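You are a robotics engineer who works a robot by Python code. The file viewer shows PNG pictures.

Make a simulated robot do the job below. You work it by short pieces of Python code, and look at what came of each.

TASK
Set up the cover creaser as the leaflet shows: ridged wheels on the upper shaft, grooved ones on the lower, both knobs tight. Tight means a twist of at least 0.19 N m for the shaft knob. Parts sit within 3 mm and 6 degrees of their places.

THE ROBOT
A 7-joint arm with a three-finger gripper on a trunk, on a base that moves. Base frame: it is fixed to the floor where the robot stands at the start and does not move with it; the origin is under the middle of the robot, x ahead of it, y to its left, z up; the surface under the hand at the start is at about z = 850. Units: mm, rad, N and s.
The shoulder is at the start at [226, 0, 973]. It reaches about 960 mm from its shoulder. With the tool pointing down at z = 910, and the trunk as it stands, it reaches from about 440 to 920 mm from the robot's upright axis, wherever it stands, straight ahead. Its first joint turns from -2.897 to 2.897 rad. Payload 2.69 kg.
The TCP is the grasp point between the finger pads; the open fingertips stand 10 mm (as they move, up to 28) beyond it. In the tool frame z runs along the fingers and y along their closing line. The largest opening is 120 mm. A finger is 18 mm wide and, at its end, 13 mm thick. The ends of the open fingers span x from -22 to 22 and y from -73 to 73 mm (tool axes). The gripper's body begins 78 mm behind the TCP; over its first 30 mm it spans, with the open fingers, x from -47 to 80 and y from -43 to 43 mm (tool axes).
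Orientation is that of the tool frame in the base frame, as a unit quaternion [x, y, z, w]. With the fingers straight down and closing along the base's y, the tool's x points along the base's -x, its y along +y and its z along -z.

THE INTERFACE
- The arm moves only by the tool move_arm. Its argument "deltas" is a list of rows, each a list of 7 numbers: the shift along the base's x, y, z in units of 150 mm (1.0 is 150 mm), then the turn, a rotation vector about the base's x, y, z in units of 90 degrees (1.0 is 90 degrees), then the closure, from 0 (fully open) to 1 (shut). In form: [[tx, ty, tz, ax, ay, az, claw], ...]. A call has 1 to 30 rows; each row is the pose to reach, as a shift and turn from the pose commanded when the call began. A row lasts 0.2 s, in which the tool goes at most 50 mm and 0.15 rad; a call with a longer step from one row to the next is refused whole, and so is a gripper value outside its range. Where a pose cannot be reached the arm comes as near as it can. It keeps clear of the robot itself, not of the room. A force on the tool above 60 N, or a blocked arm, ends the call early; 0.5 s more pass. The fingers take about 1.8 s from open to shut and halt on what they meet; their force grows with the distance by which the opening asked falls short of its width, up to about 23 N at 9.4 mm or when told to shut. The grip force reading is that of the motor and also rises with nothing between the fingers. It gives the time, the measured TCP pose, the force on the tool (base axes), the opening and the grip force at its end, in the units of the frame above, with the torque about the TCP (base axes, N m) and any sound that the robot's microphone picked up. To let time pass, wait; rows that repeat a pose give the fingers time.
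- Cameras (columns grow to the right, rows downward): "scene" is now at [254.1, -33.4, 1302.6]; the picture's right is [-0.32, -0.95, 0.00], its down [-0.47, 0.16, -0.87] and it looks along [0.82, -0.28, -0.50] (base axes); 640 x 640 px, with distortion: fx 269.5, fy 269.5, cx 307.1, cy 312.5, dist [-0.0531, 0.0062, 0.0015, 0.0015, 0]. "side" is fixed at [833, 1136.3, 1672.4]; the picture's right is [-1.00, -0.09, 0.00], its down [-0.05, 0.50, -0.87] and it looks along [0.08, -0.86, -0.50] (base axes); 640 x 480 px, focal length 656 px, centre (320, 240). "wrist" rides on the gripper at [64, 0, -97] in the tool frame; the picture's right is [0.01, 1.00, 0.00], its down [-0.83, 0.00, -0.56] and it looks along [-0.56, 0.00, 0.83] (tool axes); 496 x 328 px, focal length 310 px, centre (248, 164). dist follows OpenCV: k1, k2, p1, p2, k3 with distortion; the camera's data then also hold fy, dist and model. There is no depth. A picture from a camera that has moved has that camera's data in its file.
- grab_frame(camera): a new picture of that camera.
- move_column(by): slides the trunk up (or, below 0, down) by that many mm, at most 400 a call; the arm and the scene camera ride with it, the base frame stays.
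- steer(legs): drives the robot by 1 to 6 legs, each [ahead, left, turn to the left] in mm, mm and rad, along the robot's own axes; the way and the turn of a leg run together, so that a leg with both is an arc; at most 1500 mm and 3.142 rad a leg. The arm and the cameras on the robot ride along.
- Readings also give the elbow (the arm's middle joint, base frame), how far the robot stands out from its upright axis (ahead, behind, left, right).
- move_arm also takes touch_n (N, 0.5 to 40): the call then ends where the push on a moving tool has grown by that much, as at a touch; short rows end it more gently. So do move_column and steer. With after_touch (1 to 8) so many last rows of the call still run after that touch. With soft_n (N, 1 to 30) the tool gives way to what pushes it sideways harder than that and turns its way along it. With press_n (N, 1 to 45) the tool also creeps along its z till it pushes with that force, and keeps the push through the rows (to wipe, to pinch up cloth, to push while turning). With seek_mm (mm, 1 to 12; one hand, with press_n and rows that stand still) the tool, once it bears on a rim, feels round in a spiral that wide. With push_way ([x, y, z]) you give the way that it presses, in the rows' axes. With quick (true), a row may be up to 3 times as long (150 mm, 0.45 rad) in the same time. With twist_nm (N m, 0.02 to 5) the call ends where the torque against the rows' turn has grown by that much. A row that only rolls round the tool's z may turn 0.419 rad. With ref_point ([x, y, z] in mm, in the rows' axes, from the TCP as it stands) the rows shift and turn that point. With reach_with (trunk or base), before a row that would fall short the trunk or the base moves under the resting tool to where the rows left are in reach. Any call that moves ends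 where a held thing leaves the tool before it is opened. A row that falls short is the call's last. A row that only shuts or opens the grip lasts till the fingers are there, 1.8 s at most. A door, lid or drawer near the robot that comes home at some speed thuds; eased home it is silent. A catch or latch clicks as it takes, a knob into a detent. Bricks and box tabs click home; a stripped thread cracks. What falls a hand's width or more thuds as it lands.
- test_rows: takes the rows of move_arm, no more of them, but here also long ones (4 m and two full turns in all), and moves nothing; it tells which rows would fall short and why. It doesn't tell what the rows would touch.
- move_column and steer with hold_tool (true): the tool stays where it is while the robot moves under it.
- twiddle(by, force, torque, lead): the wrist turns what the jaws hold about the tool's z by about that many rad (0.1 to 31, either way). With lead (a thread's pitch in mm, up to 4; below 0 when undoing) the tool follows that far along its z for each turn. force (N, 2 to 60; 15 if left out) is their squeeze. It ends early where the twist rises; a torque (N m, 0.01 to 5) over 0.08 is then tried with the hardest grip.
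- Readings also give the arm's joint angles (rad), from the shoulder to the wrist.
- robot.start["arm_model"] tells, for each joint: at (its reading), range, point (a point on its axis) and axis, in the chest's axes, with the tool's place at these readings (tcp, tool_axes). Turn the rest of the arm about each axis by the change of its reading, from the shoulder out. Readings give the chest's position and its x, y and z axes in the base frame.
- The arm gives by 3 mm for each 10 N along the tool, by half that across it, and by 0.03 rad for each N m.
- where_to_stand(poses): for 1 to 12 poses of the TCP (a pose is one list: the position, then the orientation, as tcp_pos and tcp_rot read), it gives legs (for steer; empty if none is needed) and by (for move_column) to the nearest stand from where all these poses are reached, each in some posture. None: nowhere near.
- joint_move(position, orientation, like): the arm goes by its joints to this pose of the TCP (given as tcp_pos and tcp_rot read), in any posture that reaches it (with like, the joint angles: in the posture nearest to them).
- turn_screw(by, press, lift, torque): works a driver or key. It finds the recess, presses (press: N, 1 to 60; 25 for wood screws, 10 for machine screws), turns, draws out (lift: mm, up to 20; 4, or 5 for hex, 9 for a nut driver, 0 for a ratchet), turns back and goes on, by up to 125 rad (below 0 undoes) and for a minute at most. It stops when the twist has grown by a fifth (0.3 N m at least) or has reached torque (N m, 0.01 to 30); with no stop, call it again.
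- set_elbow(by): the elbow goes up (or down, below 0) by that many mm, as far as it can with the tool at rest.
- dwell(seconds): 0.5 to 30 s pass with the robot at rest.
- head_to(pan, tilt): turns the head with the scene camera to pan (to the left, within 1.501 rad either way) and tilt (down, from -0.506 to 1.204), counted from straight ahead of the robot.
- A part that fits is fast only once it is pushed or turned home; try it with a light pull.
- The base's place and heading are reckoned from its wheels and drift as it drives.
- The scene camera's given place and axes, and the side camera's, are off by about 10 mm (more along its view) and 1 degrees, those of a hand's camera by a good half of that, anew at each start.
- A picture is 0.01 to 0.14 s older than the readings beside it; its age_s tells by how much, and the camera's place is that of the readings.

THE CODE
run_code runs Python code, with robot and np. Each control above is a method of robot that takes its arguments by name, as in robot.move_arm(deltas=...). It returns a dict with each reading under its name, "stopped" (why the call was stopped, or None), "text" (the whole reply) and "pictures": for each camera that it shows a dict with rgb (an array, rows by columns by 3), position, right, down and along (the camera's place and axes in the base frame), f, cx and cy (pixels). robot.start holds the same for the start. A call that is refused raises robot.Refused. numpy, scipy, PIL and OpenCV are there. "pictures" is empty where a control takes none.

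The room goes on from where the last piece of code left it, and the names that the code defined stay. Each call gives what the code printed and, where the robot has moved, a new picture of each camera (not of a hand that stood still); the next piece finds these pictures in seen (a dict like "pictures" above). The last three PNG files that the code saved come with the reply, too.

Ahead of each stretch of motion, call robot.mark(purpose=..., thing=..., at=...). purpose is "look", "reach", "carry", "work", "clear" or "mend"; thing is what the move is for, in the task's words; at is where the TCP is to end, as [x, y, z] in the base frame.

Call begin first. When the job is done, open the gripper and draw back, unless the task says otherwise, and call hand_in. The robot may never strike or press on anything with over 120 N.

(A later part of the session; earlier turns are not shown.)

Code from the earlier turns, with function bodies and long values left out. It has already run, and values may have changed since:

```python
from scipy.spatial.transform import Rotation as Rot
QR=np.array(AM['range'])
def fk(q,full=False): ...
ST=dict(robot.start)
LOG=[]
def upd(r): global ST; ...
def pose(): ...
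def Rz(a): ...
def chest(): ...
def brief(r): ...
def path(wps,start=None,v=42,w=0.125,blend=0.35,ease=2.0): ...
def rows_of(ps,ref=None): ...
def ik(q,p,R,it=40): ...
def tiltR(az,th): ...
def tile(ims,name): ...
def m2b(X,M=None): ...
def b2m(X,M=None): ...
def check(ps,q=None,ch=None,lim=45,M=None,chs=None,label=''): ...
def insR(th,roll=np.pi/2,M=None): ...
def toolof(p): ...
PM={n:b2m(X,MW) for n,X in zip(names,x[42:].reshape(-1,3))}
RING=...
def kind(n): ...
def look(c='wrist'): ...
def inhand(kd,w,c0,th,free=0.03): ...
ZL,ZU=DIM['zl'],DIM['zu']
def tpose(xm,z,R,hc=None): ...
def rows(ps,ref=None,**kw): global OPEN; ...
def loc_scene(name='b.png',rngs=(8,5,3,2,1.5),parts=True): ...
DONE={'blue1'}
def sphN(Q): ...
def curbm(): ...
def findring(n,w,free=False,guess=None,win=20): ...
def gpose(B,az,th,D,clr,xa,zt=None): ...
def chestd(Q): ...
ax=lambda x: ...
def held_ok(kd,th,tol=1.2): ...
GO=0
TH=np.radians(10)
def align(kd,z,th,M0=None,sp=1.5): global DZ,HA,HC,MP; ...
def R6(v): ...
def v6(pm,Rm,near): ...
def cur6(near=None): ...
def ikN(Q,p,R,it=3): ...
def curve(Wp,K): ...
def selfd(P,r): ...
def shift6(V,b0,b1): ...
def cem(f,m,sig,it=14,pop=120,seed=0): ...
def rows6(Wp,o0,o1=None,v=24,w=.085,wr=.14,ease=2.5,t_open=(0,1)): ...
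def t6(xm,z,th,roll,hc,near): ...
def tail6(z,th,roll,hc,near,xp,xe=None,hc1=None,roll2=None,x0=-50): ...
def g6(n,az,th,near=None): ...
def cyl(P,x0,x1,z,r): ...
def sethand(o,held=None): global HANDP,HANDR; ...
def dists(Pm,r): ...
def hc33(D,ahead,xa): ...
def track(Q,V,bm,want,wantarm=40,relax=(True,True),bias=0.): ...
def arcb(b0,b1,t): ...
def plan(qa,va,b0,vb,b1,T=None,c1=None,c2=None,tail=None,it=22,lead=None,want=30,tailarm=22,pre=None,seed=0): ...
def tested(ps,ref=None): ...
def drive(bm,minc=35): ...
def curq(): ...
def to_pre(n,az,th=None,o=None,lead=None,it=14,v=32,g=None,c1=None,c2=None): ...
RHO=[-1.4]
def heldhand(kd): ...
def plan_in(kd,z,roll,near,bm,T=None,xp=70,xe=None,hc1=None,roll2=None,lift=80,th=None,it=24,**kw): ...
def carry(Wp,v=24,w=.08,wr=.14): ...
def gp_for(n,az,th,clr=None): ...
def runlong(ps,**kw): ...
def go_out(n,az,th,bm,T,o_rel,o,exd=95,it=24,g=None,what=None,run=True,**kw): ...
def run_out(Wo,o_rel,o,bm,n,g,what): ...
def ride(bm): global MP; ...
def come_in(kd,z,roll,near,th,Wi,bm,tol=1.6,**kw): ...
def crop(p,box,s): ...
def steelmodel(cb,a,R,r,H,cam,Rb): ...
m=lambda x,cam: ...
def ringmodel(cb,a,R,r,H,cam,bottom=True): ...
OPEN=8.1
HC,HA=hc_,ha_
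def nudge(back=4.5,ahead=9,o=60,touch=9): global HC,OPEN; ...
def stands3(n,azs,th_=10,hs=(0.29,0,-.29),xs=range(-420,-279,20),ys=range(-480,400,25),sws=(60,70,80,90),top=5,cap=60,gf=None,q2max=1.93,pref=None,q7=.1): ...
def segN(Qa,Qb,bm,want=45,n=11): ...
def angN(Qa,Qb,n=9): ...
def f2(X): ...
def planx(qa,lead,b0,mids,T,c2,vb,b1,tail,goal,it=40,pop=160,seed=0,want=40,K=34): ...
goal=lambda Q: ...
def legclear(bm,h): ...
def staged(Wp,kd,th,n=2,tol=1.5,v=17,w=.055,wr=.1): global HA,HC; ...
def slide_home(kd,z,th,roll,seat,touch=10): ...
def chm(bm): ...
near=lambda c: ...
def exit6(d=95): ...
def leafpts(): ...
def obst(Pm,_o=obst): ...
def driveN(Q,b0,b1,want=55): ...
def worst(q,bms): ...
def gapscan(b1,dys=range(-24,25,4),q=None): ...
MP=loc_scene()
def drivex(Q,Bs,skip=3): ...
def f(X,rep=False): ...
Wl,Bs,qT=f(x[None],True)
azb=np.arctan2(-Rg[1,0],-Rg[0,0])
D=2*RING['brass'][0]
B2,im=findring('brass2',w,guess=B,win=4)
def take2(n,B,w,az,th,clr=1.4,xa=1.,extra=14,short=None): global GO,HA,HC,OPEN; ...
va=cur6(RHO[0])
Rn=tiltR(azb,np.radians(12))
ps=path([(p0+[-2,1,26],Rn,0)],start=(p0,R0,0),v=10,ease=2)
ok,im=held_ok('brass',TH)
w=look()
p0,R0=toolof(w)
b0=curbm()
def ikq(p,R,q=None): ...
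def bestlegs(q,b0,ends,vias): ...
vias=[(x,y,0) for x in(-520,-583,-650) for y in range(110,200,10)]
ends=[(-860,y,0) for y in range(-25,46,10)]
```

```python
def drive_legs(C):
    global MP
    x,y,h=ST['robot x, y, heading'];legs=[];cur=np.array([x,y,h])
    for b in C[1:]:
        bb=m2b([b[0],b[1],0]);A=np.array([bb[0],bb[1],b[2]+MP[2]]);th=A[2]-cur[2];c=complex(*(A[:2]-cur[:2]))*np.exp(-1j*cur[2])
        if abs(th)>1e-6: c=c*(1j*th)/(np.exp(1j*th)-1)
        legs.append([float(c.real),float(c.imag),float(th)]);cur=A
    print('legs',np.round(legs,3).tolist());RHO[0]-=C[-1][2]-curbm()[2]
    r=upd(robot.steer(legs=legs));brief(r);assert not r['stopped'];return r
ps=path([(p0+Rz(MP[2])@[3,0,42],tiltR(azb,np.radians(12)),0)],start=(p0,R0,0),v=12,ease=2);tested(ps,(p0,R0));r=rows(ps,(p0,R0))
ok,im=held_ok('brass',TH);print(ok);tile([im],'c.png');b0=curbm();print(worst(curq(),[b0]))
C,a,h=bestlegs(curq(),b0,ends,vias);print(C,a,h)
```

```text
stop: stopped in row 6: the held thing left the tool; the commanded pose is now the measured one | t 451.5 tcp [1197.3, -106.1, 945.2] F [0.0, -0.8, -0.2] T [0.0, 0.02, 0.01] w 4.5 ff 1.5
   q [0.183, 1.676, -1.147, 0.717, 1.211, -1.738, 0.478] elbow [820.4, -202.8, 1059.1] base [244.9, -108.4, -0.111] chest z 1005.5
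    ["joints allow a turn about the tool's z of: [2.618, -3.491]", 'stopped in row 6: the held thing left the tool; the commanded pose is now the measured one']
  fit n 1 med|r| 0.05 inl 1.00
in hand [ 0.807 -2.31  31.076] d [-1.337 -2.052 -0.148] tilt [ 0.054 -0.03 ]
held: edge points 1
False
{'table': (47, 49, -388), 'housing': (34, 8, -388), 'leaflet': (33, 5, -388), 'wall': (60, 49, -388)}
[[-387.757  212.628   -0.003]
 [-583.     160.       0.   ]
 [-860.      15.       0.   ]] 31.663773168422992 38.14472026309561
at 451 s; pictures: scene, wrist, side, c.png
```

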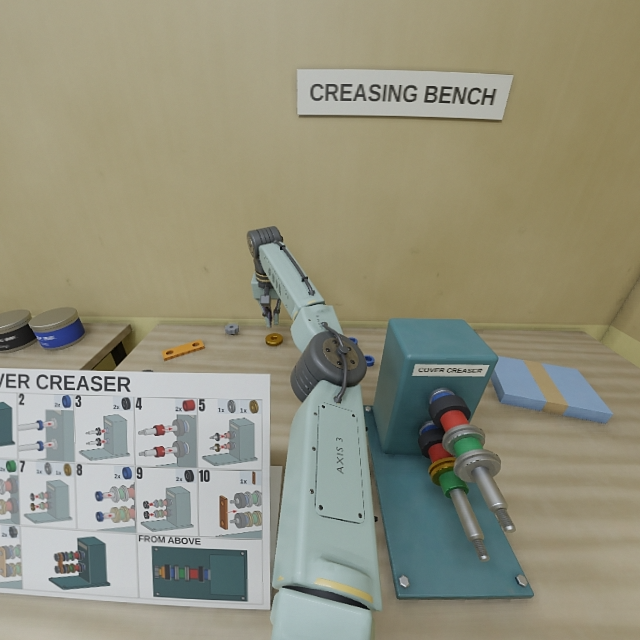

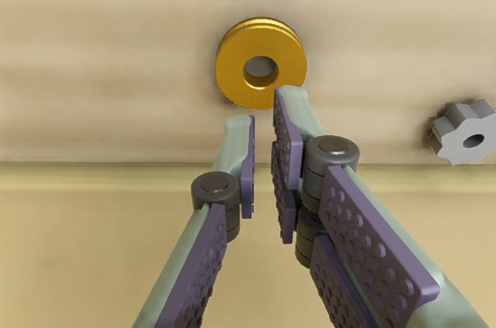

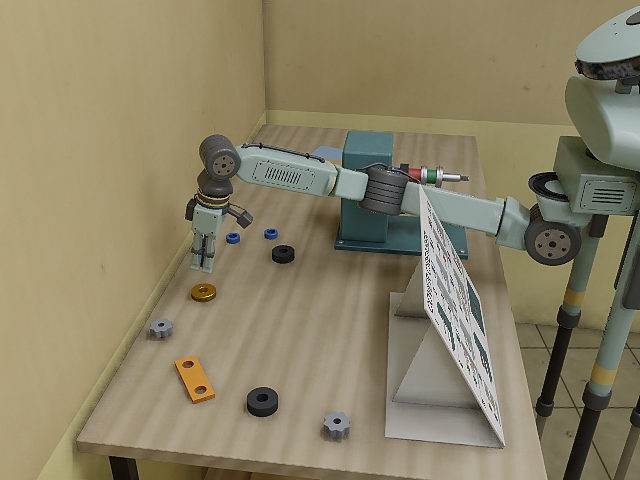

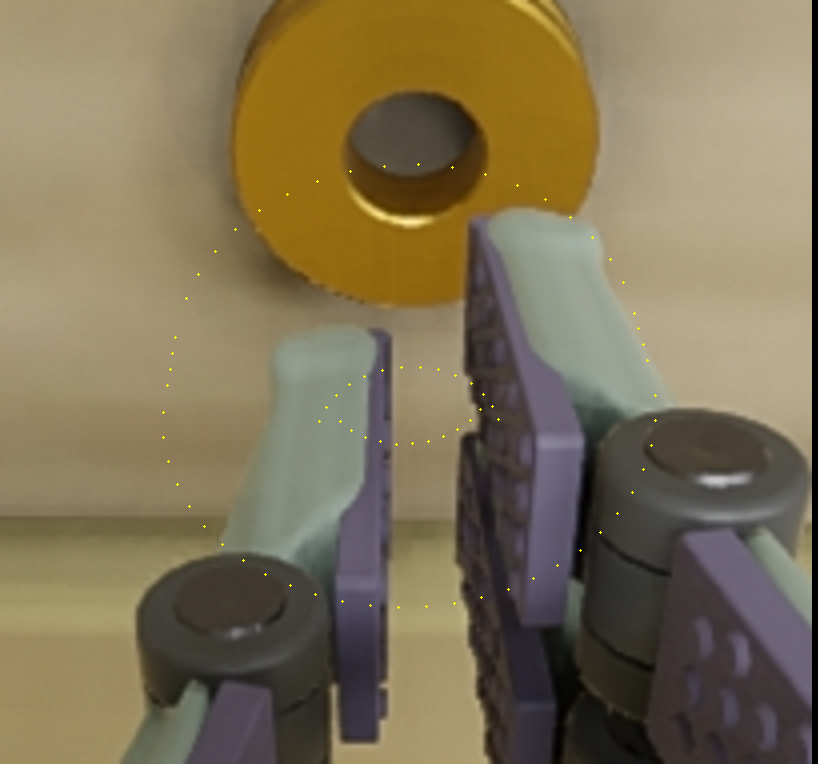

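```python
DONE.discard('brass2')
for i,l in enumerate(LOG):
    if l.get('width') is None: continue
    if l['finger_force']>3 or (l.get('stopped') and 'left' in str(l.get('stopped'))):
        R=Rot.from_quat(l['tcp_rot']).as_matrix()
        print(i,l['time'],np.round(l['tcp_pos']).astype(int),'tilt %.0f'%np.degrees(np.arccos(-R[2,2])),'g_tool',(R.T@[0,0,-1]).round(2),'w',l['width'],'ff',l['finger_force'],'Fz',l['ft_force'][2],(l.get('stopped') or '')[:50])
```

```text
-322  946] tilt 90 g_tool [ 0.    1.   -0.01] w 33.0 ff 22.8 Fz 0.4 
16 47.8 [ 652 -326  946] tilt 90 g_tool [0. 1. 0.] w 33.9 ff 23.0 Fz -0.1 
17 53.5 [ 747 -331  944] tilt 90 g_tool [0. 1. 0.] w 33.9 ff 23.5 Fz 0.2 stopped in row 26: the force on the tool changed b
24 68.2 [1073  -72  885] tilt 33 g_tool [0.54 0.   0.84] w 33.5 ff 21.7 Fz 2.7 
25 69.6 [1051  -82  970] tilt 33 g_tool [0.54 0.   0.84] w 33.5 ff 23.2 Fz 0.3 
26 71.6 [ 978 -275 1200] tilt 76 g_tool [ 0.77 -0.59  0.24] w 32.8 ff 23.0 Fz -0.9 
27 74.2 [ 669 -443 1199] tilt 76 g_tool [ 0.77 -0.59  0.24] w 32.8 ff 23.0 Fz 0.0 
28 76.9 [ 720 -579 1011] tilt 48 g_tool [ 0.74 -0.03  0.67] w 0.3 ff 18.4 Fz -0.2 stopped in row 12: the held thing left the tool; t
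30 81.7 [ 693 -510  880] tilt 5 g_tool [ 0.09 -0.    1.  ] w 33.2 ff 22.7 Fz -0.1 
31 84.4 [ 575 -545  976] tilt 42 g_tool [0.39 0.54 0.75] w 33.2 ff 23.1 Fz -0.7 
32 87.0 [ 531 -314 1019] tilt 90 g_tool [-0.  1. -0.] w 31.3 ff 22.3 Fz 0.3 
33 87.6 [ 531 -315 1019] tilt 90 g_tool [ 0.  1. -0.] w 17.1 ff 19.3 Fz 0.6 
34 91.3 [ 629 -600  928] tilt 0 g_tool [0. 0. 1.] w 15.5 ff 19.5 Fz -0.9 
35 92.7 [ 627 -598  881] tilt 0 g_tool [-0.   -0.01  1.  ] w 15.5 ff 18.8 Fz 0.3 
40 100.4 [ 655 -569  879] tilt 0 g_tool [0. 0. 1.] w 33.2 ff 7.1 Fz -0.1 
41 101.9 [ 656 -568  906] tilt 0 g_tool [0. 0. 1.] w 33.2 ff 7.8 Fz -0.1 
42 103.3 [ 623 -559  950] tilt 11 g_tool [0.01 0.19 0.98] w 29.1 ff 0.1 Fz 0.6 stopped in row 5: the held thing left the tool; th
43 105.8 [ 627 -559  883] tilt 8 g_tool [ 0.14 -0.    0.99] w 33.1 ff 23.0 Fz 0.6 
44 107.3 [ 627 -559  883] tilt 8 g_tool [ 0.14 -0.    0.99] w 33.1 ff 23.1 Fz 0.5 
45 108.8 [ 627 -559  883] tilt 8 g_tool [ 0.14 -0.    0.99] w 33.1 ff 23.1 Fz 0.3 
46 112.1 [ 592 -552  950] tilt 28 g_tool [0.12 0.46 0.88] w 33.1 ff 22.8 Fz -0.3 
47 114.8 [ 549 -465 1009] tilt 59 g_tool [0.07 0.85 0.52] w 33.1 ff 23.2 Fz 0.0 
48 118.4 [ 532 -313 1023] tilt 84 g_tool [-0.7   0.71  0.1 ] w 33.1 ff 22.4 Fz -0.3 
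49 120.9 [ 578 -320 1024] tilt 84 g_tool [-0.7   0.71  0.1 ] w 33.1 ff 23.0 Fz 0.4 
50 125.4 [ 655 -322 1021] tilt 85 g_tool [-0.7   0.71  0.09] w 33.1 ff 22.4 Fz -2.4 
51 128.2 [ 652 -328 1027] tilt 67 g_tool [-0.59  0.71  0.39] w 33.1 ff 22.7 Fz -0.1 
52 133.7 [ 747 -333 1026] tilt 67 g_tool [-0.59  0.71  0.39] w 33.1 ff 22.8 Fz -0.4 stopped in row 25: the force on the tool changed b
54 141.7 [ 790 -506  882] tilt 10 g_tool [ 0.18 -0.01  0.98] w 52.8 ff 22.8 Fz 0.4 
55 147.3 [ 530 -316 1020] tilt 89 g_tool [-0.09  1.    0.01] w 52.8 ff 23.0 Fz 0.3 
56 153.4 [ 651 -325 1020] tilt 89 g_tool [-0.09  1.    0.01] w 52.8 ff 22.5 Fz -0.6 
57 157.9 [ 654 -328 1027] tilt 67 g_tool [-0.59  0.71  0.39] w 53.5 ff 22.9 Fz -0.2 
58 159.1 [ 660 -330 1027] tilt 67 g_tool [-0.59  0.71  0.39] w 53.5 ff 22.6 Fz 0.6 stopped in row 4: the force on the tool changed by
59 163.9 [ 740 -334 1027] tilt 67 g_tool [-0.59  0.71  0.39] w 53.5 ff 23.2 Fz 1.1 
63 176.4 [1160 -540  883] tilt 10 g_tool [ 0.17 -0.    0.98] w 53.4 ff 22.3 Fz 0.6 
64 179.8 [1070 -717 1030] tilt 25 g_tool [0.18 0.38 0.91] w 53.4 ff 22.2 Fz -0.3 
65 182.4 [ 635 -430 1030] tilt 25 g_tool [0.18 0.38 0.91] w 53.4 ff 22.4 Fz -0.5 
66 187.7 [ 531 -314  944] tilt 89 g_tool [-0.09 -1.    0.01] w 53.4 ff 22.7 Fz -0.1 
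67 191.8 [ 601 -317  946] tilt 89 g_tool [-0.09 -1.    0.02] w 52.9 ff 22.4 Fz -1.6 stopped in row 10: the force on the tool changed b
68 195.0 [ 648 -323  944] tilt 90 g_tool [-0.08 -1.    0.01] w 52.9 ff 22.5 Fz -1.2 
69 198.0 [ 651 -318  947] tilt 86 g_tool [-0.12 -0.99  0.08] w 54.1 ff 22.3 Fz -0.4 
70 203.1 [ 744 -325  946] tilt 85 g_tool [-0.12 -0.99  0.08] w 54.1 ff 22.6 Fz 0.9 
73 213.2 [ 679 -683  885] tilt 33 g_tool [ 0.55 -0.    0.84] w 33.0 ff 22.5 Fz 0.5 
74 218.0 [ 526 -326 1023] tilt 74 g_tool [-0.43  0.86  0.27] w 33.0 ff 22.2 Fz 0.0 
75 227.8 [ 717 -337 1024] tilt 74 g_tool [-0.42  0.86  0.28] w 33.0 ff 22.9 Fz 0.2 stopped in row 25: the force on the tool changed b
79 239.3 [1191 -667  886] tilt 33 g_tool [ 0.54 -0.01  0.84] w 33.5 ff 22.9 Fz -0.6 
80 243.1 [1048 -606  999] tilt 26 g_tool [-0.11  0.43  0.9 ] w 33.5 ff 22.5 Fz -0.3 
81 245.7 [ 714 -527 1000] tilt 26 g_tool [-0.11  0.43  0.9 ] w 33.5 ff 22.7 Fz 0.2 
82 250.5 [ 526 -310  944] tilt 87 g_tool [-0.07 -1.    0.05] w 33.5 ff 23.3 Fz 0.1 
83 260.3 [ 719 -326  947] tilt 87 g_tool [-0.07 -1.    0.05] w 33.5 ff 23.2 Fz 0.7 stopped in row 25: the force on the tool changed b
87 272.9 [ 806 -176  879] tilt 4 g_tool [0.08 0.   1.  ] w 53.1 ff 22.2 Fz 3.3 
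88 274.0 [ 805 -177  915] tilt 5 g_tool [0.09 0.01 1.  ] w 53.1 ff 22.4 Fz -2.5 
89 276.5 [ 728 -178  990] tilt 41 g_tool [0.22 0.61 0.76] w 8.1 ff 1.9 Fz -0.2 stopped in row 11: the held thing left the tool; t
91 282.5 [ 792 -196  887] tilt 10 g_tool [ 0.18 -0.    0.98] w 53.0 ff 23.3 Fz 0.1 
92 284.6 [ 792 -196  881] tilt 10 g_tool [ 0.18 -0.    0.98] w 53.0 ff 22.7 Fz 0.6 
93 286.4 [ 762 -190  948] tilt 21 g_tool [0.32 0.15 0.93] w 53.0 ff 22.4 Fz -2.0 
94 288.2 [ 721 -181  970] tilt 40 g_tool [0.34 0.55 0.76] w 52.7 ff 20.8 Fz -1.1 
95 290.2 [ 690 -180  985] tilt 54 g_tool [0.17 0.79 0.59] w 52.7 ff 20.7 Fz -1.5 
96 291.9 [ 544 -263  987] tilt 54 g_tool [0.17 0.79 0.59] w 52.7 ff 21.0 Fz -1.5 
97 295.3 [ 534 -325 1019] tilt 89 g_tool [-0.08  1.    0.01] w 52.7 ff 21.0 Fz -2.1 
98 303.6 [ 692 -338 1019] tilt 89 g_tool [-0.08  1.    0.01] w 52.7 ff 20.3 Fz -2.3 stopped in row 22: the force on the tool changed b
99 305.3 [ 689 -338 1020] tilt 89 g_tool [-0.09  1.    0.02] w 52.7 ff 22.5 Fz -0.3 
100 306.9 [ 690 -339 1020] tilt 89 g_tool [-0.09  1.    0.02] w 52.1 ff 22.7 Fz 0.2 stopped in row 5: the force on the tool changed by
106 323.8 [1098 -408  882] tilt 10 g_tool [0.18 0.   0.98] w 53.5 ff 22.1 Fz 0.1 
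107 326.7 [1059 -510  960] tilt 29 g_tool [0.4  0.28 0.87] w 53.5 ff 21.7 Fz -2.7 
108 329.3 [1022 -632  987] tilt 52 g_tool [0.15 0.78 0.61] w 53.5 ff 22.4 Fz -2.0 
109 332.2 [ 499 -388  988] tilt 53 g_tool [0.15 0.78 0.61] w 52.9 ff 22.3 Fz -2.1 
110 335.5 [ 533 -337  944] tilt 89 g_tool [-0.09  1.    0.02] w 52.9 ff 21.9 Fz -2.4 
111 342.9 [ 688 -351  946] tilt 89 g_tool [-0.08  1.    0.02] w 52.9 ff 21.7 Fz -4.3 
112 344.9 [ 686 -350  946] tilt 89 g_tool [-0.08  1.    0.02] w 53.4 ff 22.6 Fz 0.4 
113 346.8 [ 689 -350  944] tilt 89 g_tool [-0.08  1.    0.02] w 53.4 ff 22.6 Fz 0.1 stopped in row 7: the force on the tool changed by
115 353.4 [ 559 -545  884] tilt 20 g_tool [0.35 0.   0.94] w 33.6 ff 23.1 Fz -0.8 
116 357.9 [ 533 -339  946] tilt 88 g_tool [-0.07  1.    0.03] w 33.6 ff 23.4 Fz 0.2 
117 366.1 [ 677 -352  945] tilt 88 g_tool [-0.08  1.    0.03] w 33.6 ff 22.7 Fz 1.6 stopped in row 23: the force on the tool changed b
121 376.3 [ 983 -526  884] tilt 20 g_tool [0.35 0.   0.94] w 32.9 ff 22.4 Fz -0.5 
122 379.2 [ 909 -528  966] tilt 39 g_tool [0.2  0.6  0.78] w 32.9 ff 22.4 Fz 1.2 
123 381.6 [ 633 -481  967] tilt 39 g_tool [0.2  0.6  0.77] w 32.9 ff 23.3 Fz -0.6 
124 385.5 [ 530 -341 1021] tilt 88 g_tool [-0.08  1.    0.03] w 32.9 ff 22.8 Fz -0.5 
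125 393.8 [ 678 -354 1021] tilt 88 g_tool [-0.09  1.    0.03] w 32.9 ff 22.7 Fz 2.6 stopped in row 24: the force on the tool changed b
129 406.4 [1101 -755  881] tilt 10 g_tool [0.18 0.   0.98] w 52.8 ff 22.8 Fz 0.8 
130 410.2 [1028 -605  993] tilt 40 g_tool [0.17 0.61 0.77] w 52.8 ff 22.5 Fz -2.5 
131 413.2 [ 585 -472  994] tilt 39 g_tool [0.16 0.61 0.77] w 52.8 ff 22.9 Fz -1.9 
132 418.0 [ 535 -344 1021] tilt 89 g_tool [-0.09  1.    0.01] w 52.8 ff 22.6 Fz -2.1 
133 425.4 [ 658 -357 1020] tilt 89 g_tool [-0.09  1.    0.01] w 52.8 ff 22.6 Fz -0.8 stopped in row 22: the force on the tool changed b
138 441.6 [1207 -105  881] tilt 10 g_tool [ 0.17 -0.    0.99] w 52.4 ff 22.0 Fz 2.9 
142 448.5 [1196 -109  881] tilt 10 g_tool [ 0.17 -0.    0.98] w 53.6 ff 22.3 Fz 1.1 
143 449.8 [1195 -108  908] tilt 12 g_tool [ 0.21 -0.    0.98] w 53.6 ff 23.1 Fz -1.9 
144 451.5 [1197 -106  945] tilt 12 g_tool [ 0.21 -0.    0.98] w 4.5 ff 1.5 Fz -0.2 stopped in row 6: the held thing left the tool; th
at 451 s; pictures: none, as the robot has not moved
```

```python
w=look();w['width']=0;B,im=findring('brass2',w);tile([im],'c.png');print(b2m(B),B)
```

```text
  fit n 71 med|r| 0.13 inl 1.00
brass2 at [1203.52 -108.66   26.91   10.13   11.8   849.6 ] shift [2.16 1.93]
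[565.27 316.03 849.6 ] [1203.52 -108.66  849.6 ]
at 451 s; pictures: c.png
```

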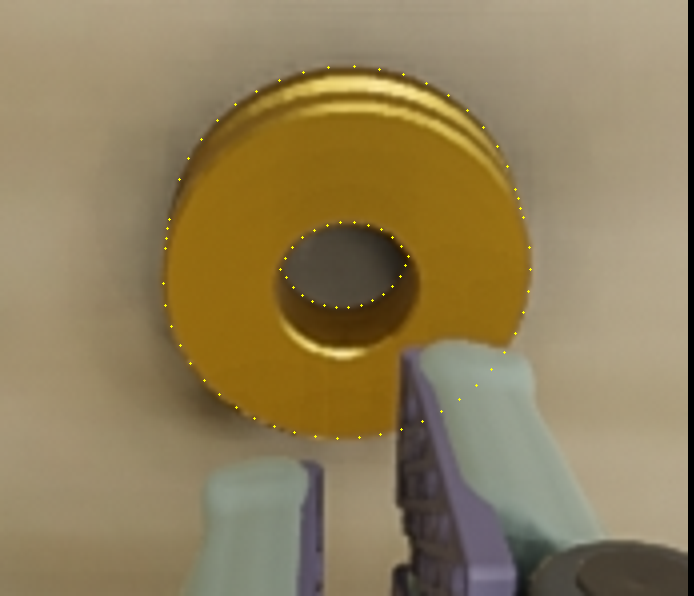

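```python
PM['brass2']=np.r_[b2m(B)[:2],863.]
print(list(obst(np.zeros((1,3))).keys()))
def vcyl(P,c,R_,zt): 
    dr=np.hypot(P[:,0]-c[0],P[:,1]-c[1])-R_;dz=P[:,2]-zt;return np.where((dr>0)&(dz>0),np.hypot(dr,dz),np.maximum(dr,dz))
def drivey(q,Bs,skip=3,det=False):
    P,r,_=sphN(q[None]);cz=ST['chest position'][2];best={}
    for j in range(Bs.shape[1]-1):
        a,b=Bs[:,j],Bs[:,j+1];th=b[:,2]-a[:,2]+1e-6;c=(b[:,0]-a[:,0])+1j*(b[:,1]-a[:,1])
        for t in np.linspace(0,1,max(3,int(np.abs(c).max()/20))):
            z=c*(np.exp(1j*th*t)-1)/(np.exp(1j*th)-1)+a[:,0]+1j*a[:,1];e=np.exp(1j*(a[:,2]+th*t));u=(P[...,0]+121.7+1j*(P[...,1]-1))*e[:,None]+z[:,None]
            X=np.stack([u.real,u.imag,np.broadcast_to(P[...,2]+cz,u.shape)],-1).reshape(-1,3);o=obst(X);o.pop('table')
            for n in('black2','blue2','blueF','knobA'):
                if n not in DONE: o[n]=vcyl(X,PM[n],{'black2':27,'knobA':25}.get(n,17),872)
            for k,zz in(('U',ZU),('L',ZL)): o['stack'+k]=np.minimum(cyl(X,0,180,zz,10),cyl(X,70,180,zz,28))
            for k,d in o.items():
                d=(d.reshape(u.shape)-r)[:,skip:].min(1);best[k]=np.minimum(best.get(k,1e9),d)
    return best if det else np.min(list(best.values()),0)
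heldhand('brass');b0=curbm()
for t,dx in((10,0),(10,4),(10,8)):
    gp,gR=gpose(B,azb,np.radians(t),D,1.4,1.,849.8);q,e=ikq(gp+Rz(MP[2])@[dx,0,6],gR);print(q.round(2),worst(q,[b0]))
    C=np.array([[b0,(x1,y1,h1),(-860,y2,h2)] for x1 in(-560,-620,-680) for y1 in range(80,170,10) for y2 in range(10,100,10) for h1 in(-.03,0,.03) for h2 in (-.03,0,.03)],float);s=drivey(q,C);j=s.argmax();print(C[j].round(2).tolist(),{k:int(v[0]) for k,v in drivey(q,C[j][None],det=True).items() if v[0]<80})
```

```text
['table', 'housing', 'baseplate', 'shaftU', 'shaftL', 'leaflet', 'wall', 'paper']
[ 0.18  1.6  -1.17  0.71  1.2  -1.7   0.48] {'table': (-10, 49, -388), 'housing': (35, 8, -388), 'leaflet': (30, 5, -388), 'wall': (56, 37, -388)}
[[-387.76, 212.63, -0.0], [-680.0, 120.0, -0.03], [-860.0, 20.0, 0.03]] {'housing': 26, 'baseplate': 18, 'shaftU': 17, 'shaftL': 51, 'leaflet': 18, 'wall': 56, 'black2': 34, 'stackU': 17, 'stackL': 51}
[ 0.16  1.61 -1.17  0.66  1.2  -1.69  0.46] {'table': (-10, 49, -388), 'housing': (41, 8, -388), 'leaflet': (26, 5, -388), 'wall': (52, 37, -388)}
[[-387.76, 212.63, -0.0], [-680.0, 120.0, -0.03], [-860.0, 50.0, 0.0]] {'housing': 32, 'baseplate': 19, 'shaftU': 23, 'shaftL': 57, 'leaflet': 19, 'wall': 51, 'black2': 33, 'stackU': 23, 'stackL': 57}
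[ 0.14  1.62 -1.18  0.62  1.19 -1.68  0.43] {'table': (-10, 49, -388), 'housing': (48, 8, -388), 'leaflet': (22, 5, -388), 'wall': (48, 37, -388)}
[[-387.76, 212.63, -0.0], [-620.0, 130.0, -0.03], [-860.0, 80.0, -0.03]] {'housing': 34, 'baseplate': 20, 'shaftU': 22, 'shaftL': 57, 'leaflet': 21, 'wall': 47, 'black2': 22, 'stackU': 22, 'stackL': 57}
at 451 s; pictures: none, as the robot has not moved
```

```python
def optlegs(q,b0,C0,sig,it=14,N=300,f=drivey,seed=0):
    rng=np.random.default_rng(seed);mu=np.array(C0,float);sg=np.array(sig,float);best=(-1e9,None)
    for i in range(it):
        X=mu+sg*rng.standard_normal((N,)+mu.shape);X[0]=mu;C=np.concatenate([np.repeat(np.array(b0)[None,None],N,0),X],1)
        s=np.minimum(f(q,C),45)-20*np.abs(np.diff(C[:,:,2],axis=1)).sum(1)-.02*np.linalg.norm(np.diff(C[:,:,:2],axis=1),axis=2).sum(1);o=np.argsort(-s)[:N//8]
        if s[o[0]]>best[0]: best=(s[o[0]],C[o[0]])
        mu=X[o].mean(0);sg=.3*sg+.7*X[o].std(0)
    return best[1]
gp,gR=gpose(B,azb,TH,D,1.4,1.,849.8);q,e=ikq(gp+Rz(MP[2])@[0,0,6],gR)
C=optlegs(q,b0,[(-620,150,0),(-740,70,0),(-860,50,0)],[(40,15,.02),(40,20,.02),(0,20,.02)]);print(C.round(3).tolist(),{k:int(v[0]) for k,v in drivey(q,C[None],det=True).items() if v[0]<80})
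C2=optlegs(q,b0,[(-620,150,0),(-860,20,0)],[(40,15,.03),(0,30,.03)]);print(C2.round(3).tolist(),{k:int(v[0]) for k,v in drivey(q,C2[None],det=True).items() if v[0]<80})
for c in (C,C2):
    for b in c: cp,cR=chm(b);print((cp+cR@fk(q)[0]).round())
```

```text
[[-387.757, 212.628, -0.003], [-618.455, 159.555, -0.006], [-750.561, 68.646, -0.009], [-860.0, 60.864, -0.0]] {'housing': 34, 'baseplate': 30, 'shaftU': 30, 'shaftL': 67, 'leaflet': 29, 'wall': 56, 'black2': 61, 'stackU': 31, 'stackL': 66}
[[-387.757, 212.628, -0.003], [-600.621, 144.041, -0.027], [-860.0, 51.219, -0.004]] {'housing': 25, 'baseplate': 17, 'shaftU': 17, 'shaftL': 49, 'leaflet': 17, 'wall': 56, 'black2': 31, 'stackU': 18, 'stackL': 49}
[558. 314. 888.]
[327. 258. 888.]
[195. 165. 888.]
[ 85. 164. 888.]
[558. 314. 888.]
[347. 223. 888.]
[ 85. 152. 888.]
at 451 s; pictures: none, as the robot has not moved
```

```python
robot.mark(purpose='mend',thing='grooved wheel',at=[float(v) for v in gp])
OPEN=0
def take3(n,B,w,az,th,clr=1.4,xa=1.,extra=14,short=None,over=18):
    global HC,HA,OPEN,GO
    kd=kind(n);D=2*RING[kd][0];gp,gR=gpose(B,az,th,D,clr,xa,B[2]);ref=toolof(w);GO=0 if short is None else D-short;c0=gR.T@(B-gp)
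    r=rows(path([(gp+[0,0,over],gR,D+extra),(gp+[0,0,1.2],gR,D+extra)],start=(*ref,OPEN),v=18),ref);w=look();B3,im=findring(n,w,guess=B,win=3);ref=toolof(w);print('ring in tool',ref[1].T@(B3-ref[0]),'want',c0)
    gp=B3-gR@c0;print('corr',gp-ref[0]);assert np.linalg.norm(gp-ref[0])<4.5
    r=rows([(gp,gR,D+extra-6),(gp,gR,GO)],ref)
    w=look();HC,HA,im=inhand(kd,w,c0,th,free=.01);DONE.add(n);return w,im
w,im=take3('brass2',B,w,azb,TH,1.5,1.);im0=im
print(worst(curq(),[curbm()]))
tile([im],'c.png')
```

```text
stop: None | t 453.5 tcp [1199.7, -105.9, 883.2] F [0.6, 0.7, -0.1] T [0.01, 0.01, 0.0] w 67.5 ff 0.1
   q [0.182, 1.585, -1.154, 0.724, 1.176, -1.698, 0.483] elbow [822.0, -205.7, 1026.2] base [244.8, -108.4, -0.111] chest z 1005.5
    ["joints allow a turn about the tool's z of: [2.618, -3.491]"]
  fit n 79 med|r| 0.16 inl 0.96
brass2 at [1204.04 -108.29   26.93   10.16   12.01  850.4 ] shift [0.53 0.37]
ring in tool [ 1.64 -0.54 33.65] want [ 1.89  0.   32.18]
corr [ 0.41 -0.61 -1.4 ]
stop: None | t 454.7 tcp [1200.8, -107.0, 881.9] F [-0.4, -0.4, 0.6] T [0.03, -0.06, 0.0] w 52.1 ff 23.2
   q [0.18, 1.585, -1.154, 0.719, 1.175, -1.696, 0.48] elbow [822.0, -205.7, 1026.2] base [244.8, -108.4, -0.111] chest z 1005.5
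    ["joints allow a turn about the tool's z of: [2.618, -3.491]"]
  fit n 64 med|r| 0.17 inl 0.95
in hand [ 3.034 -0.303 31.782] d [ 1.14  -0.303 -0.403] tilt [0.408 0.635]
{'table': (-15, 49, -388), 'housing': (34, 8, -388), 'leaflet': (30, 5, -388), 'wall': (56, 37, -388)}
at 455 s; pictures: scene, wrist, side, c.png
```

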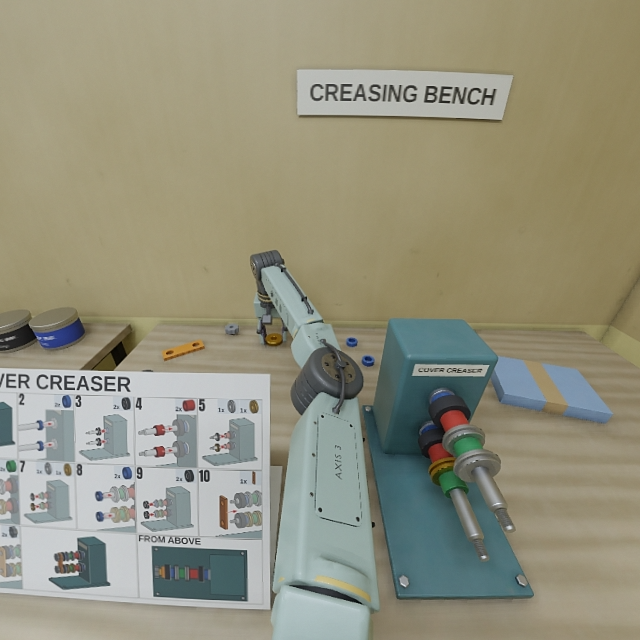

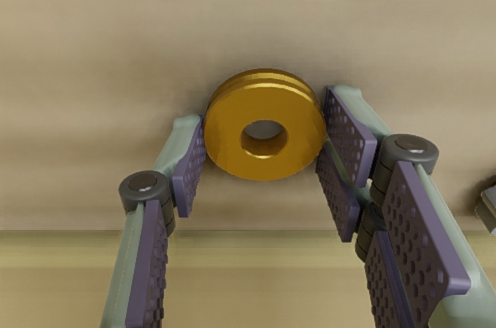

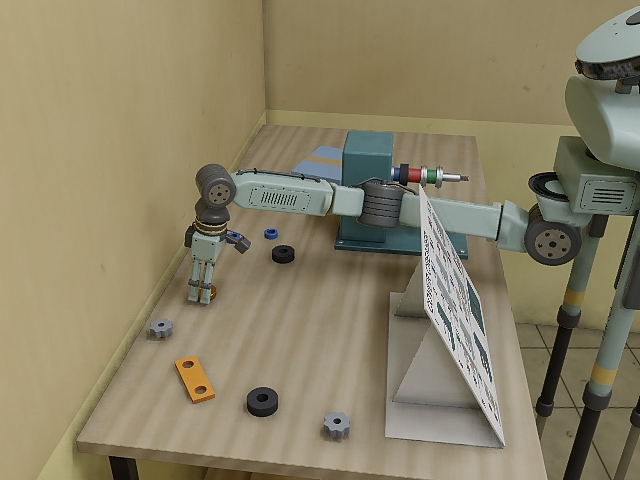

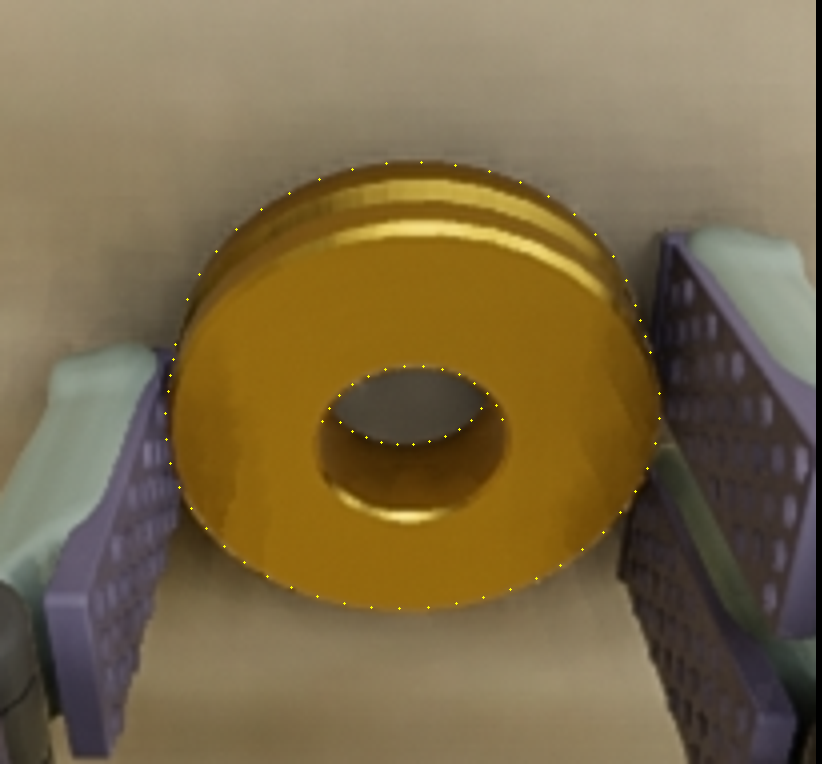

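```python
p0,R0=toolof(w)
robot.mark(purpose='carry',thing='grooved wheel to the lower shaft',at=[float(v) for v in tpose(-50,ZL,insR(TH,np.radians(85)))])
r=rows([(p0+[0,0,3.5],R0,0),(p0+[0,0,7.5],R0,0)],(p0,R0))
ok,im=held_ok('brass',TH);tile([im],'c.png');print(ok,pose()[0]-p0)
b0=curbm();C=optlegs(curq(),b0,C[1:],[(15,8,.005),(15,8,.005),(0,8,.005)],it=8);dd=drivey(curq(),C[None],det=True);print(C.round(3).tolist(),{k:int(v[0]) for k,v in dd.items() if v[0]<80})
assert ok and min(v[0] for v in dd.values())>24
r=drive_legs(C);ok,im=held_ok('brass',TH);tile([im],'c.png');print(ok);MP=loc_scene();print(curbm(),b2m(pose()[0]))
```

```text
stop: None | t 455.7 tcp [1200.0, -107.3, 889.7] F [0.2, 0.1, -1.7] T [-0.02, -0.04, -0.02] w 52.1 ff 22.9
   q [0.178, 1.595, -1.148, 0.714, 1.176, -1.705, 0.478] elbow [824.8, -203.1, 1031.0] base [244.9, -108.4, -0.111] chest z 1005.5
    ["joints allow a turn about the tool's z of: [2.618, -3.491]"]
  fit n 65 med|r| 0.19 inl 0.91
in hand [ 3.179 -0.402 31.553] d [ 0.145 -0.099 -0.229] tilt [0.269 1.274]
held: edge points 61
True [-0.199  0.064  7.44 ]
[[-387.757, 212.628, -0.003], [-617.887, 155.339, -0.003], [-753.202, 68.48, -0.008], [-860.0, 64.24, -0.003]] {'housing': 34, 'baseplate': 30, 'shaftU': 31, 'shaftL': 65, 'leaflet': 30, 'wall': 56, 'black2': 59, 'stackU': 32, 'stackL': 64}
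legs [[-229.957, -57.98, -0.001], [-134.832, -87.608, -0.004], [-106.775, -4.788, 0.005]]
stop: None | t 459.7 tcp [719.0, -209.2, 888.9] F [0.4, -0.9, -3.0] T [0.02, 0.0, 0.01] w 52.1 ff 22.4
   q [0.176, 1.595, -1.148, 0.709, 1.175, -1.705, 0.475] elbow [341.9, -302.8, 1027.2] base [-235.0, -207.0, -0.114] chest z 1006.0
  fit n 63 med|r| 0.21 inl 0.94
in hand [ 3.214 -0.302 31.444] d [ 0.18   0.001 -0.338] tilt [-0.046  1.368]
held: edge points 60
True
  fit n 38 med|r| 0.11 inl 0.82
scene: machine [ 607.454 -363.882   -0.112] change [ 0.063 -2.172 -0.004]
[-854.727   61.499   -0.002] [ 93.512 166.206 888.9  ]
at 460 s; pictures: scene, wrist, side, c.png, b.png
```

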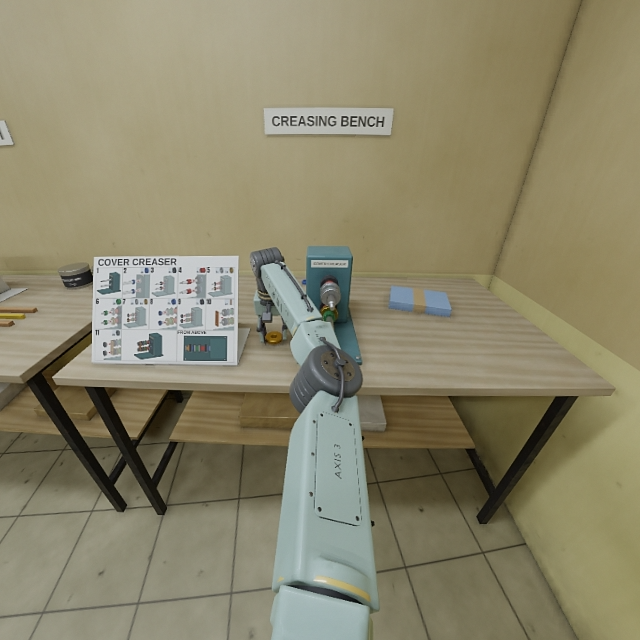

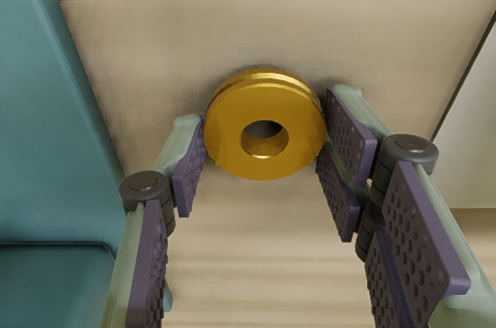

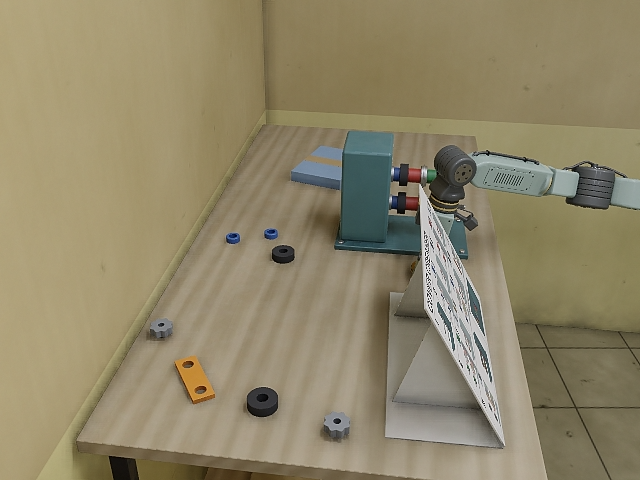

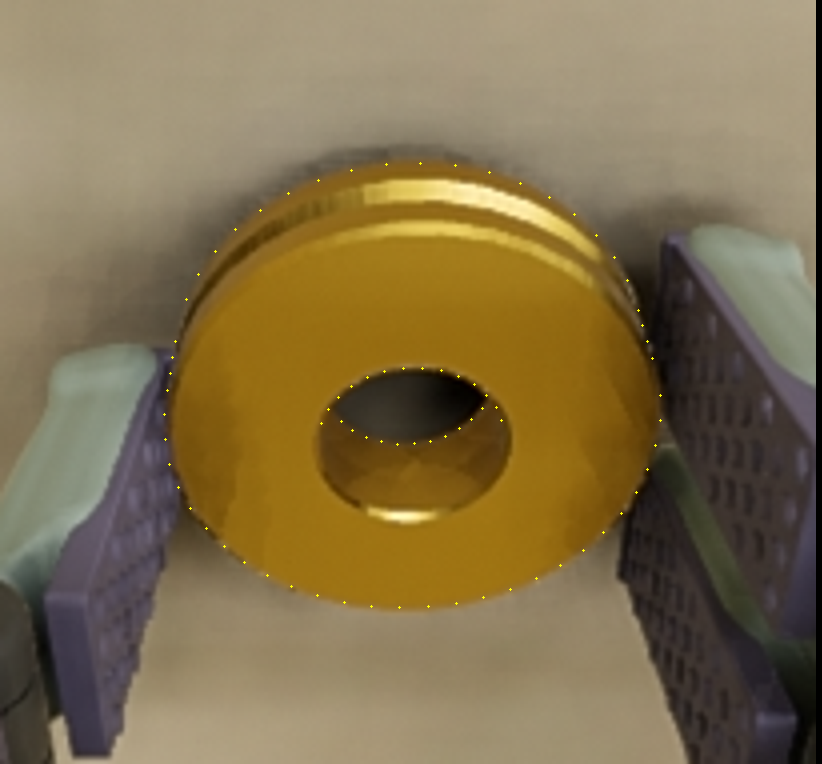

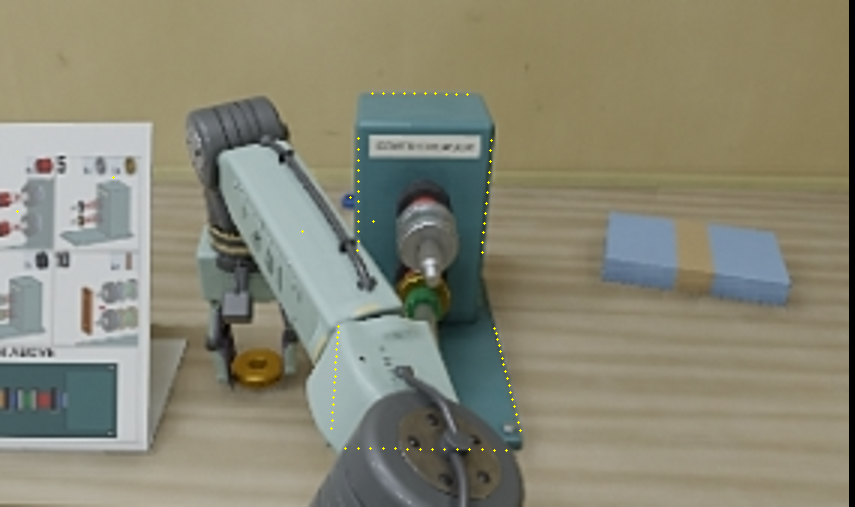

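```python
print(RHO,cur6(RHO[0]))
Wi,qi=plan_in('brass',ZL,85,-1.7,curbm(),xp=80,lift=25,th=TH,it=24)
np.set_printoptions(precision=2,suppress=True);print(Wi[0]);
ps=rows6(Wi[0],0,0,v=17,w=.055,wr=.1)
for p,R,o in ps[::3]: print(b2m(p+R@HC).round(),(R.T@[0,0,-1]).round(2))
```

```text
[np.float64(-0.00010766911599737958)] [ 93.512 166.206 888.9     0.002  -0.172   0.   ]
plan cost 2.99
   {'arm': 54.99, 'hand': -5.85, 'short': 4.75, 'mg': 0.12, 'self': 32.0, 'len': 268.52, 'step': 0.16}
   {'arm': 78.82, 'hand': -37.47, 'short': 0.0, 'mg': 0.31, 'self': 45.21, 'len': 130.0, 'step': 0.11}
   q [ 1.53  1.2  -1.61  2.36  0.03 -0.67 -0.48] [ 1.2   1.24 -1.5   1.94  0.05 -0.56 -0.46]
   ctrl [[94, 166, 914, 0.0, -0.2, 0.0], [26, 125, 929, 0.1, -0.6, -0.5], [-52, 72, 933, 0.2, -1.1, -1.2], [-82, -3, 944, 0.3, -1.5, -1.8]]
[[ 93.51 166.21 888.9    0.    -0.17   0.  ]
 [ 93.51 166.21 913.9    0.    -0.17   0.  ]
 [ 26.11 124.91 928.66   0.07  -0.57  -0.49]
 [-51.81  71.93 932.66   0.18  -1.07  -1.16]
 [-81.83  -2.55 944.21   0.27  -1.53  -1.83]]
[ 96. 166. 860.] [ 0.17 -0.    0.99]
[ 80. 154. 885.] [0.28 0.02 0.96]
[ 59. 138. 894.] [0.42 0.09 0.9 ]
[ 38. 122. 900.] [0.53 0.22 0.82]
[ 17. 106. 906.] [0.58 0.39 0.72]
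[ -2.  89. 911.] [0.56 0.57 0.6 ]
[-17.  69. 918.] [0.47 0.75 0.46]
[-29.  46. 927.] [0.32 0.89 0.32]
[-41.  22. 936.] [0.12 0.98 0.16]
[-49.   2. 944.] [-0.07  1.    0.03]
at 460 s; pictures: none, as the robot has not moved
```

```python
print(len(ps),QR.T);q=check(ps,lim=60);print(robot.test_rows(deltas=rows_of(ps))['text'])
```

```text
29 [[-2.86 -1.15 -2.57  0.03 -2.86 -2.01 -3.  ]
 [ 2.86  2.16  2.57  2.57  2.86  2.01  3.  ]]
 n 29 err 0.1 q [ 1.54  1.2  -1.61  2.36  0.04 -0.66 -0.49] margin [1.32 0.56 0.95 0.2  1.68 0.29 2.51] maxstep 0.16 elbow [  -4. -568.  874.] {('table', 'knuckle'): (53, 0), ('leaflet', 'wrist'): (54, 0), ('leaflet', 'palm'): (40, 0)}
every row is in reach
at 460 s; pictures: scene, wrist, side
```

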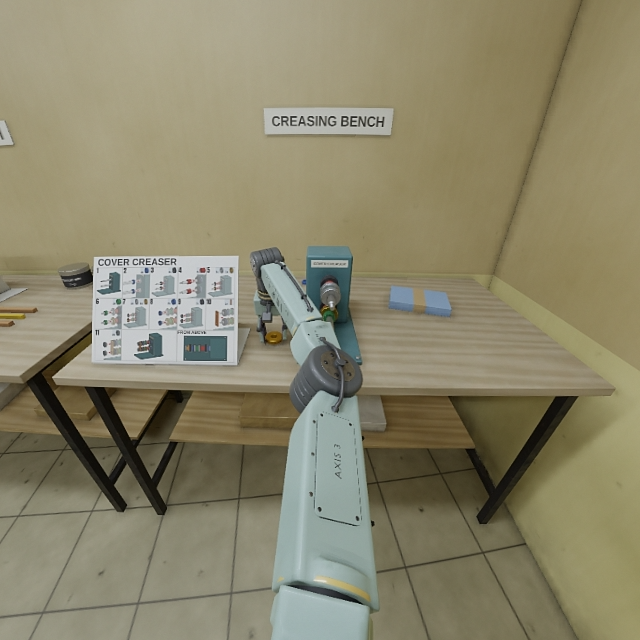

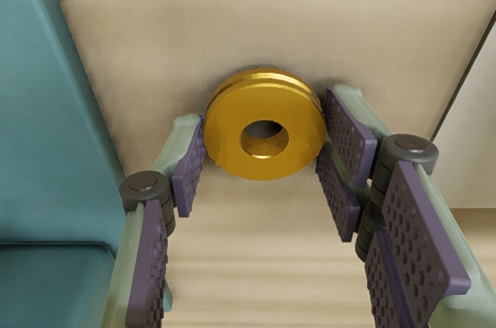

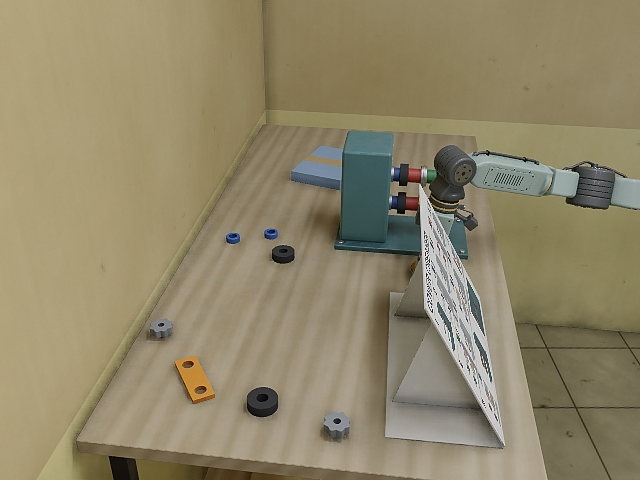

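```python
r=rows(ps);RHO[0]=Wi[0][-1][5];assert not r['stopped']
w=align('brass',ZL,TH,sp=3)
```

```text
stop: None | t 466.5 tcp [525.7, -357.2, 943.7] F [-0.5, 0.5, -2.5] T [0.04, 0.02, -0.01] w 52.1 ff 22.4
   q [1.539, 1.192, -1.607, 2.365, 0.052, -0.667, -0.506] elbow [-5.6, -568.1, 873.1] base [-235.4, -207.0, -0.114] chest z 1005.2
    ["joints allow a turn about the tool's z of: [4.887, -2.269]"]
  fit n 64 med|r| 0.12 inl 0.97
in hand [ 2.764 -0.183 32.2  ] d [-0.27   0.12   0.419] tilt [-0.08   0.038]
  fit n 85 med|r| 0.35 inl 0.80
machine [ 608.212 -363.573   -0.112    1.595] change [ 0.758  0.309 -0.   ]
ring face [-51.04    0.337  -0.131]
at 467 s; pictures: scene, wrist, side, a.png, b.png
```

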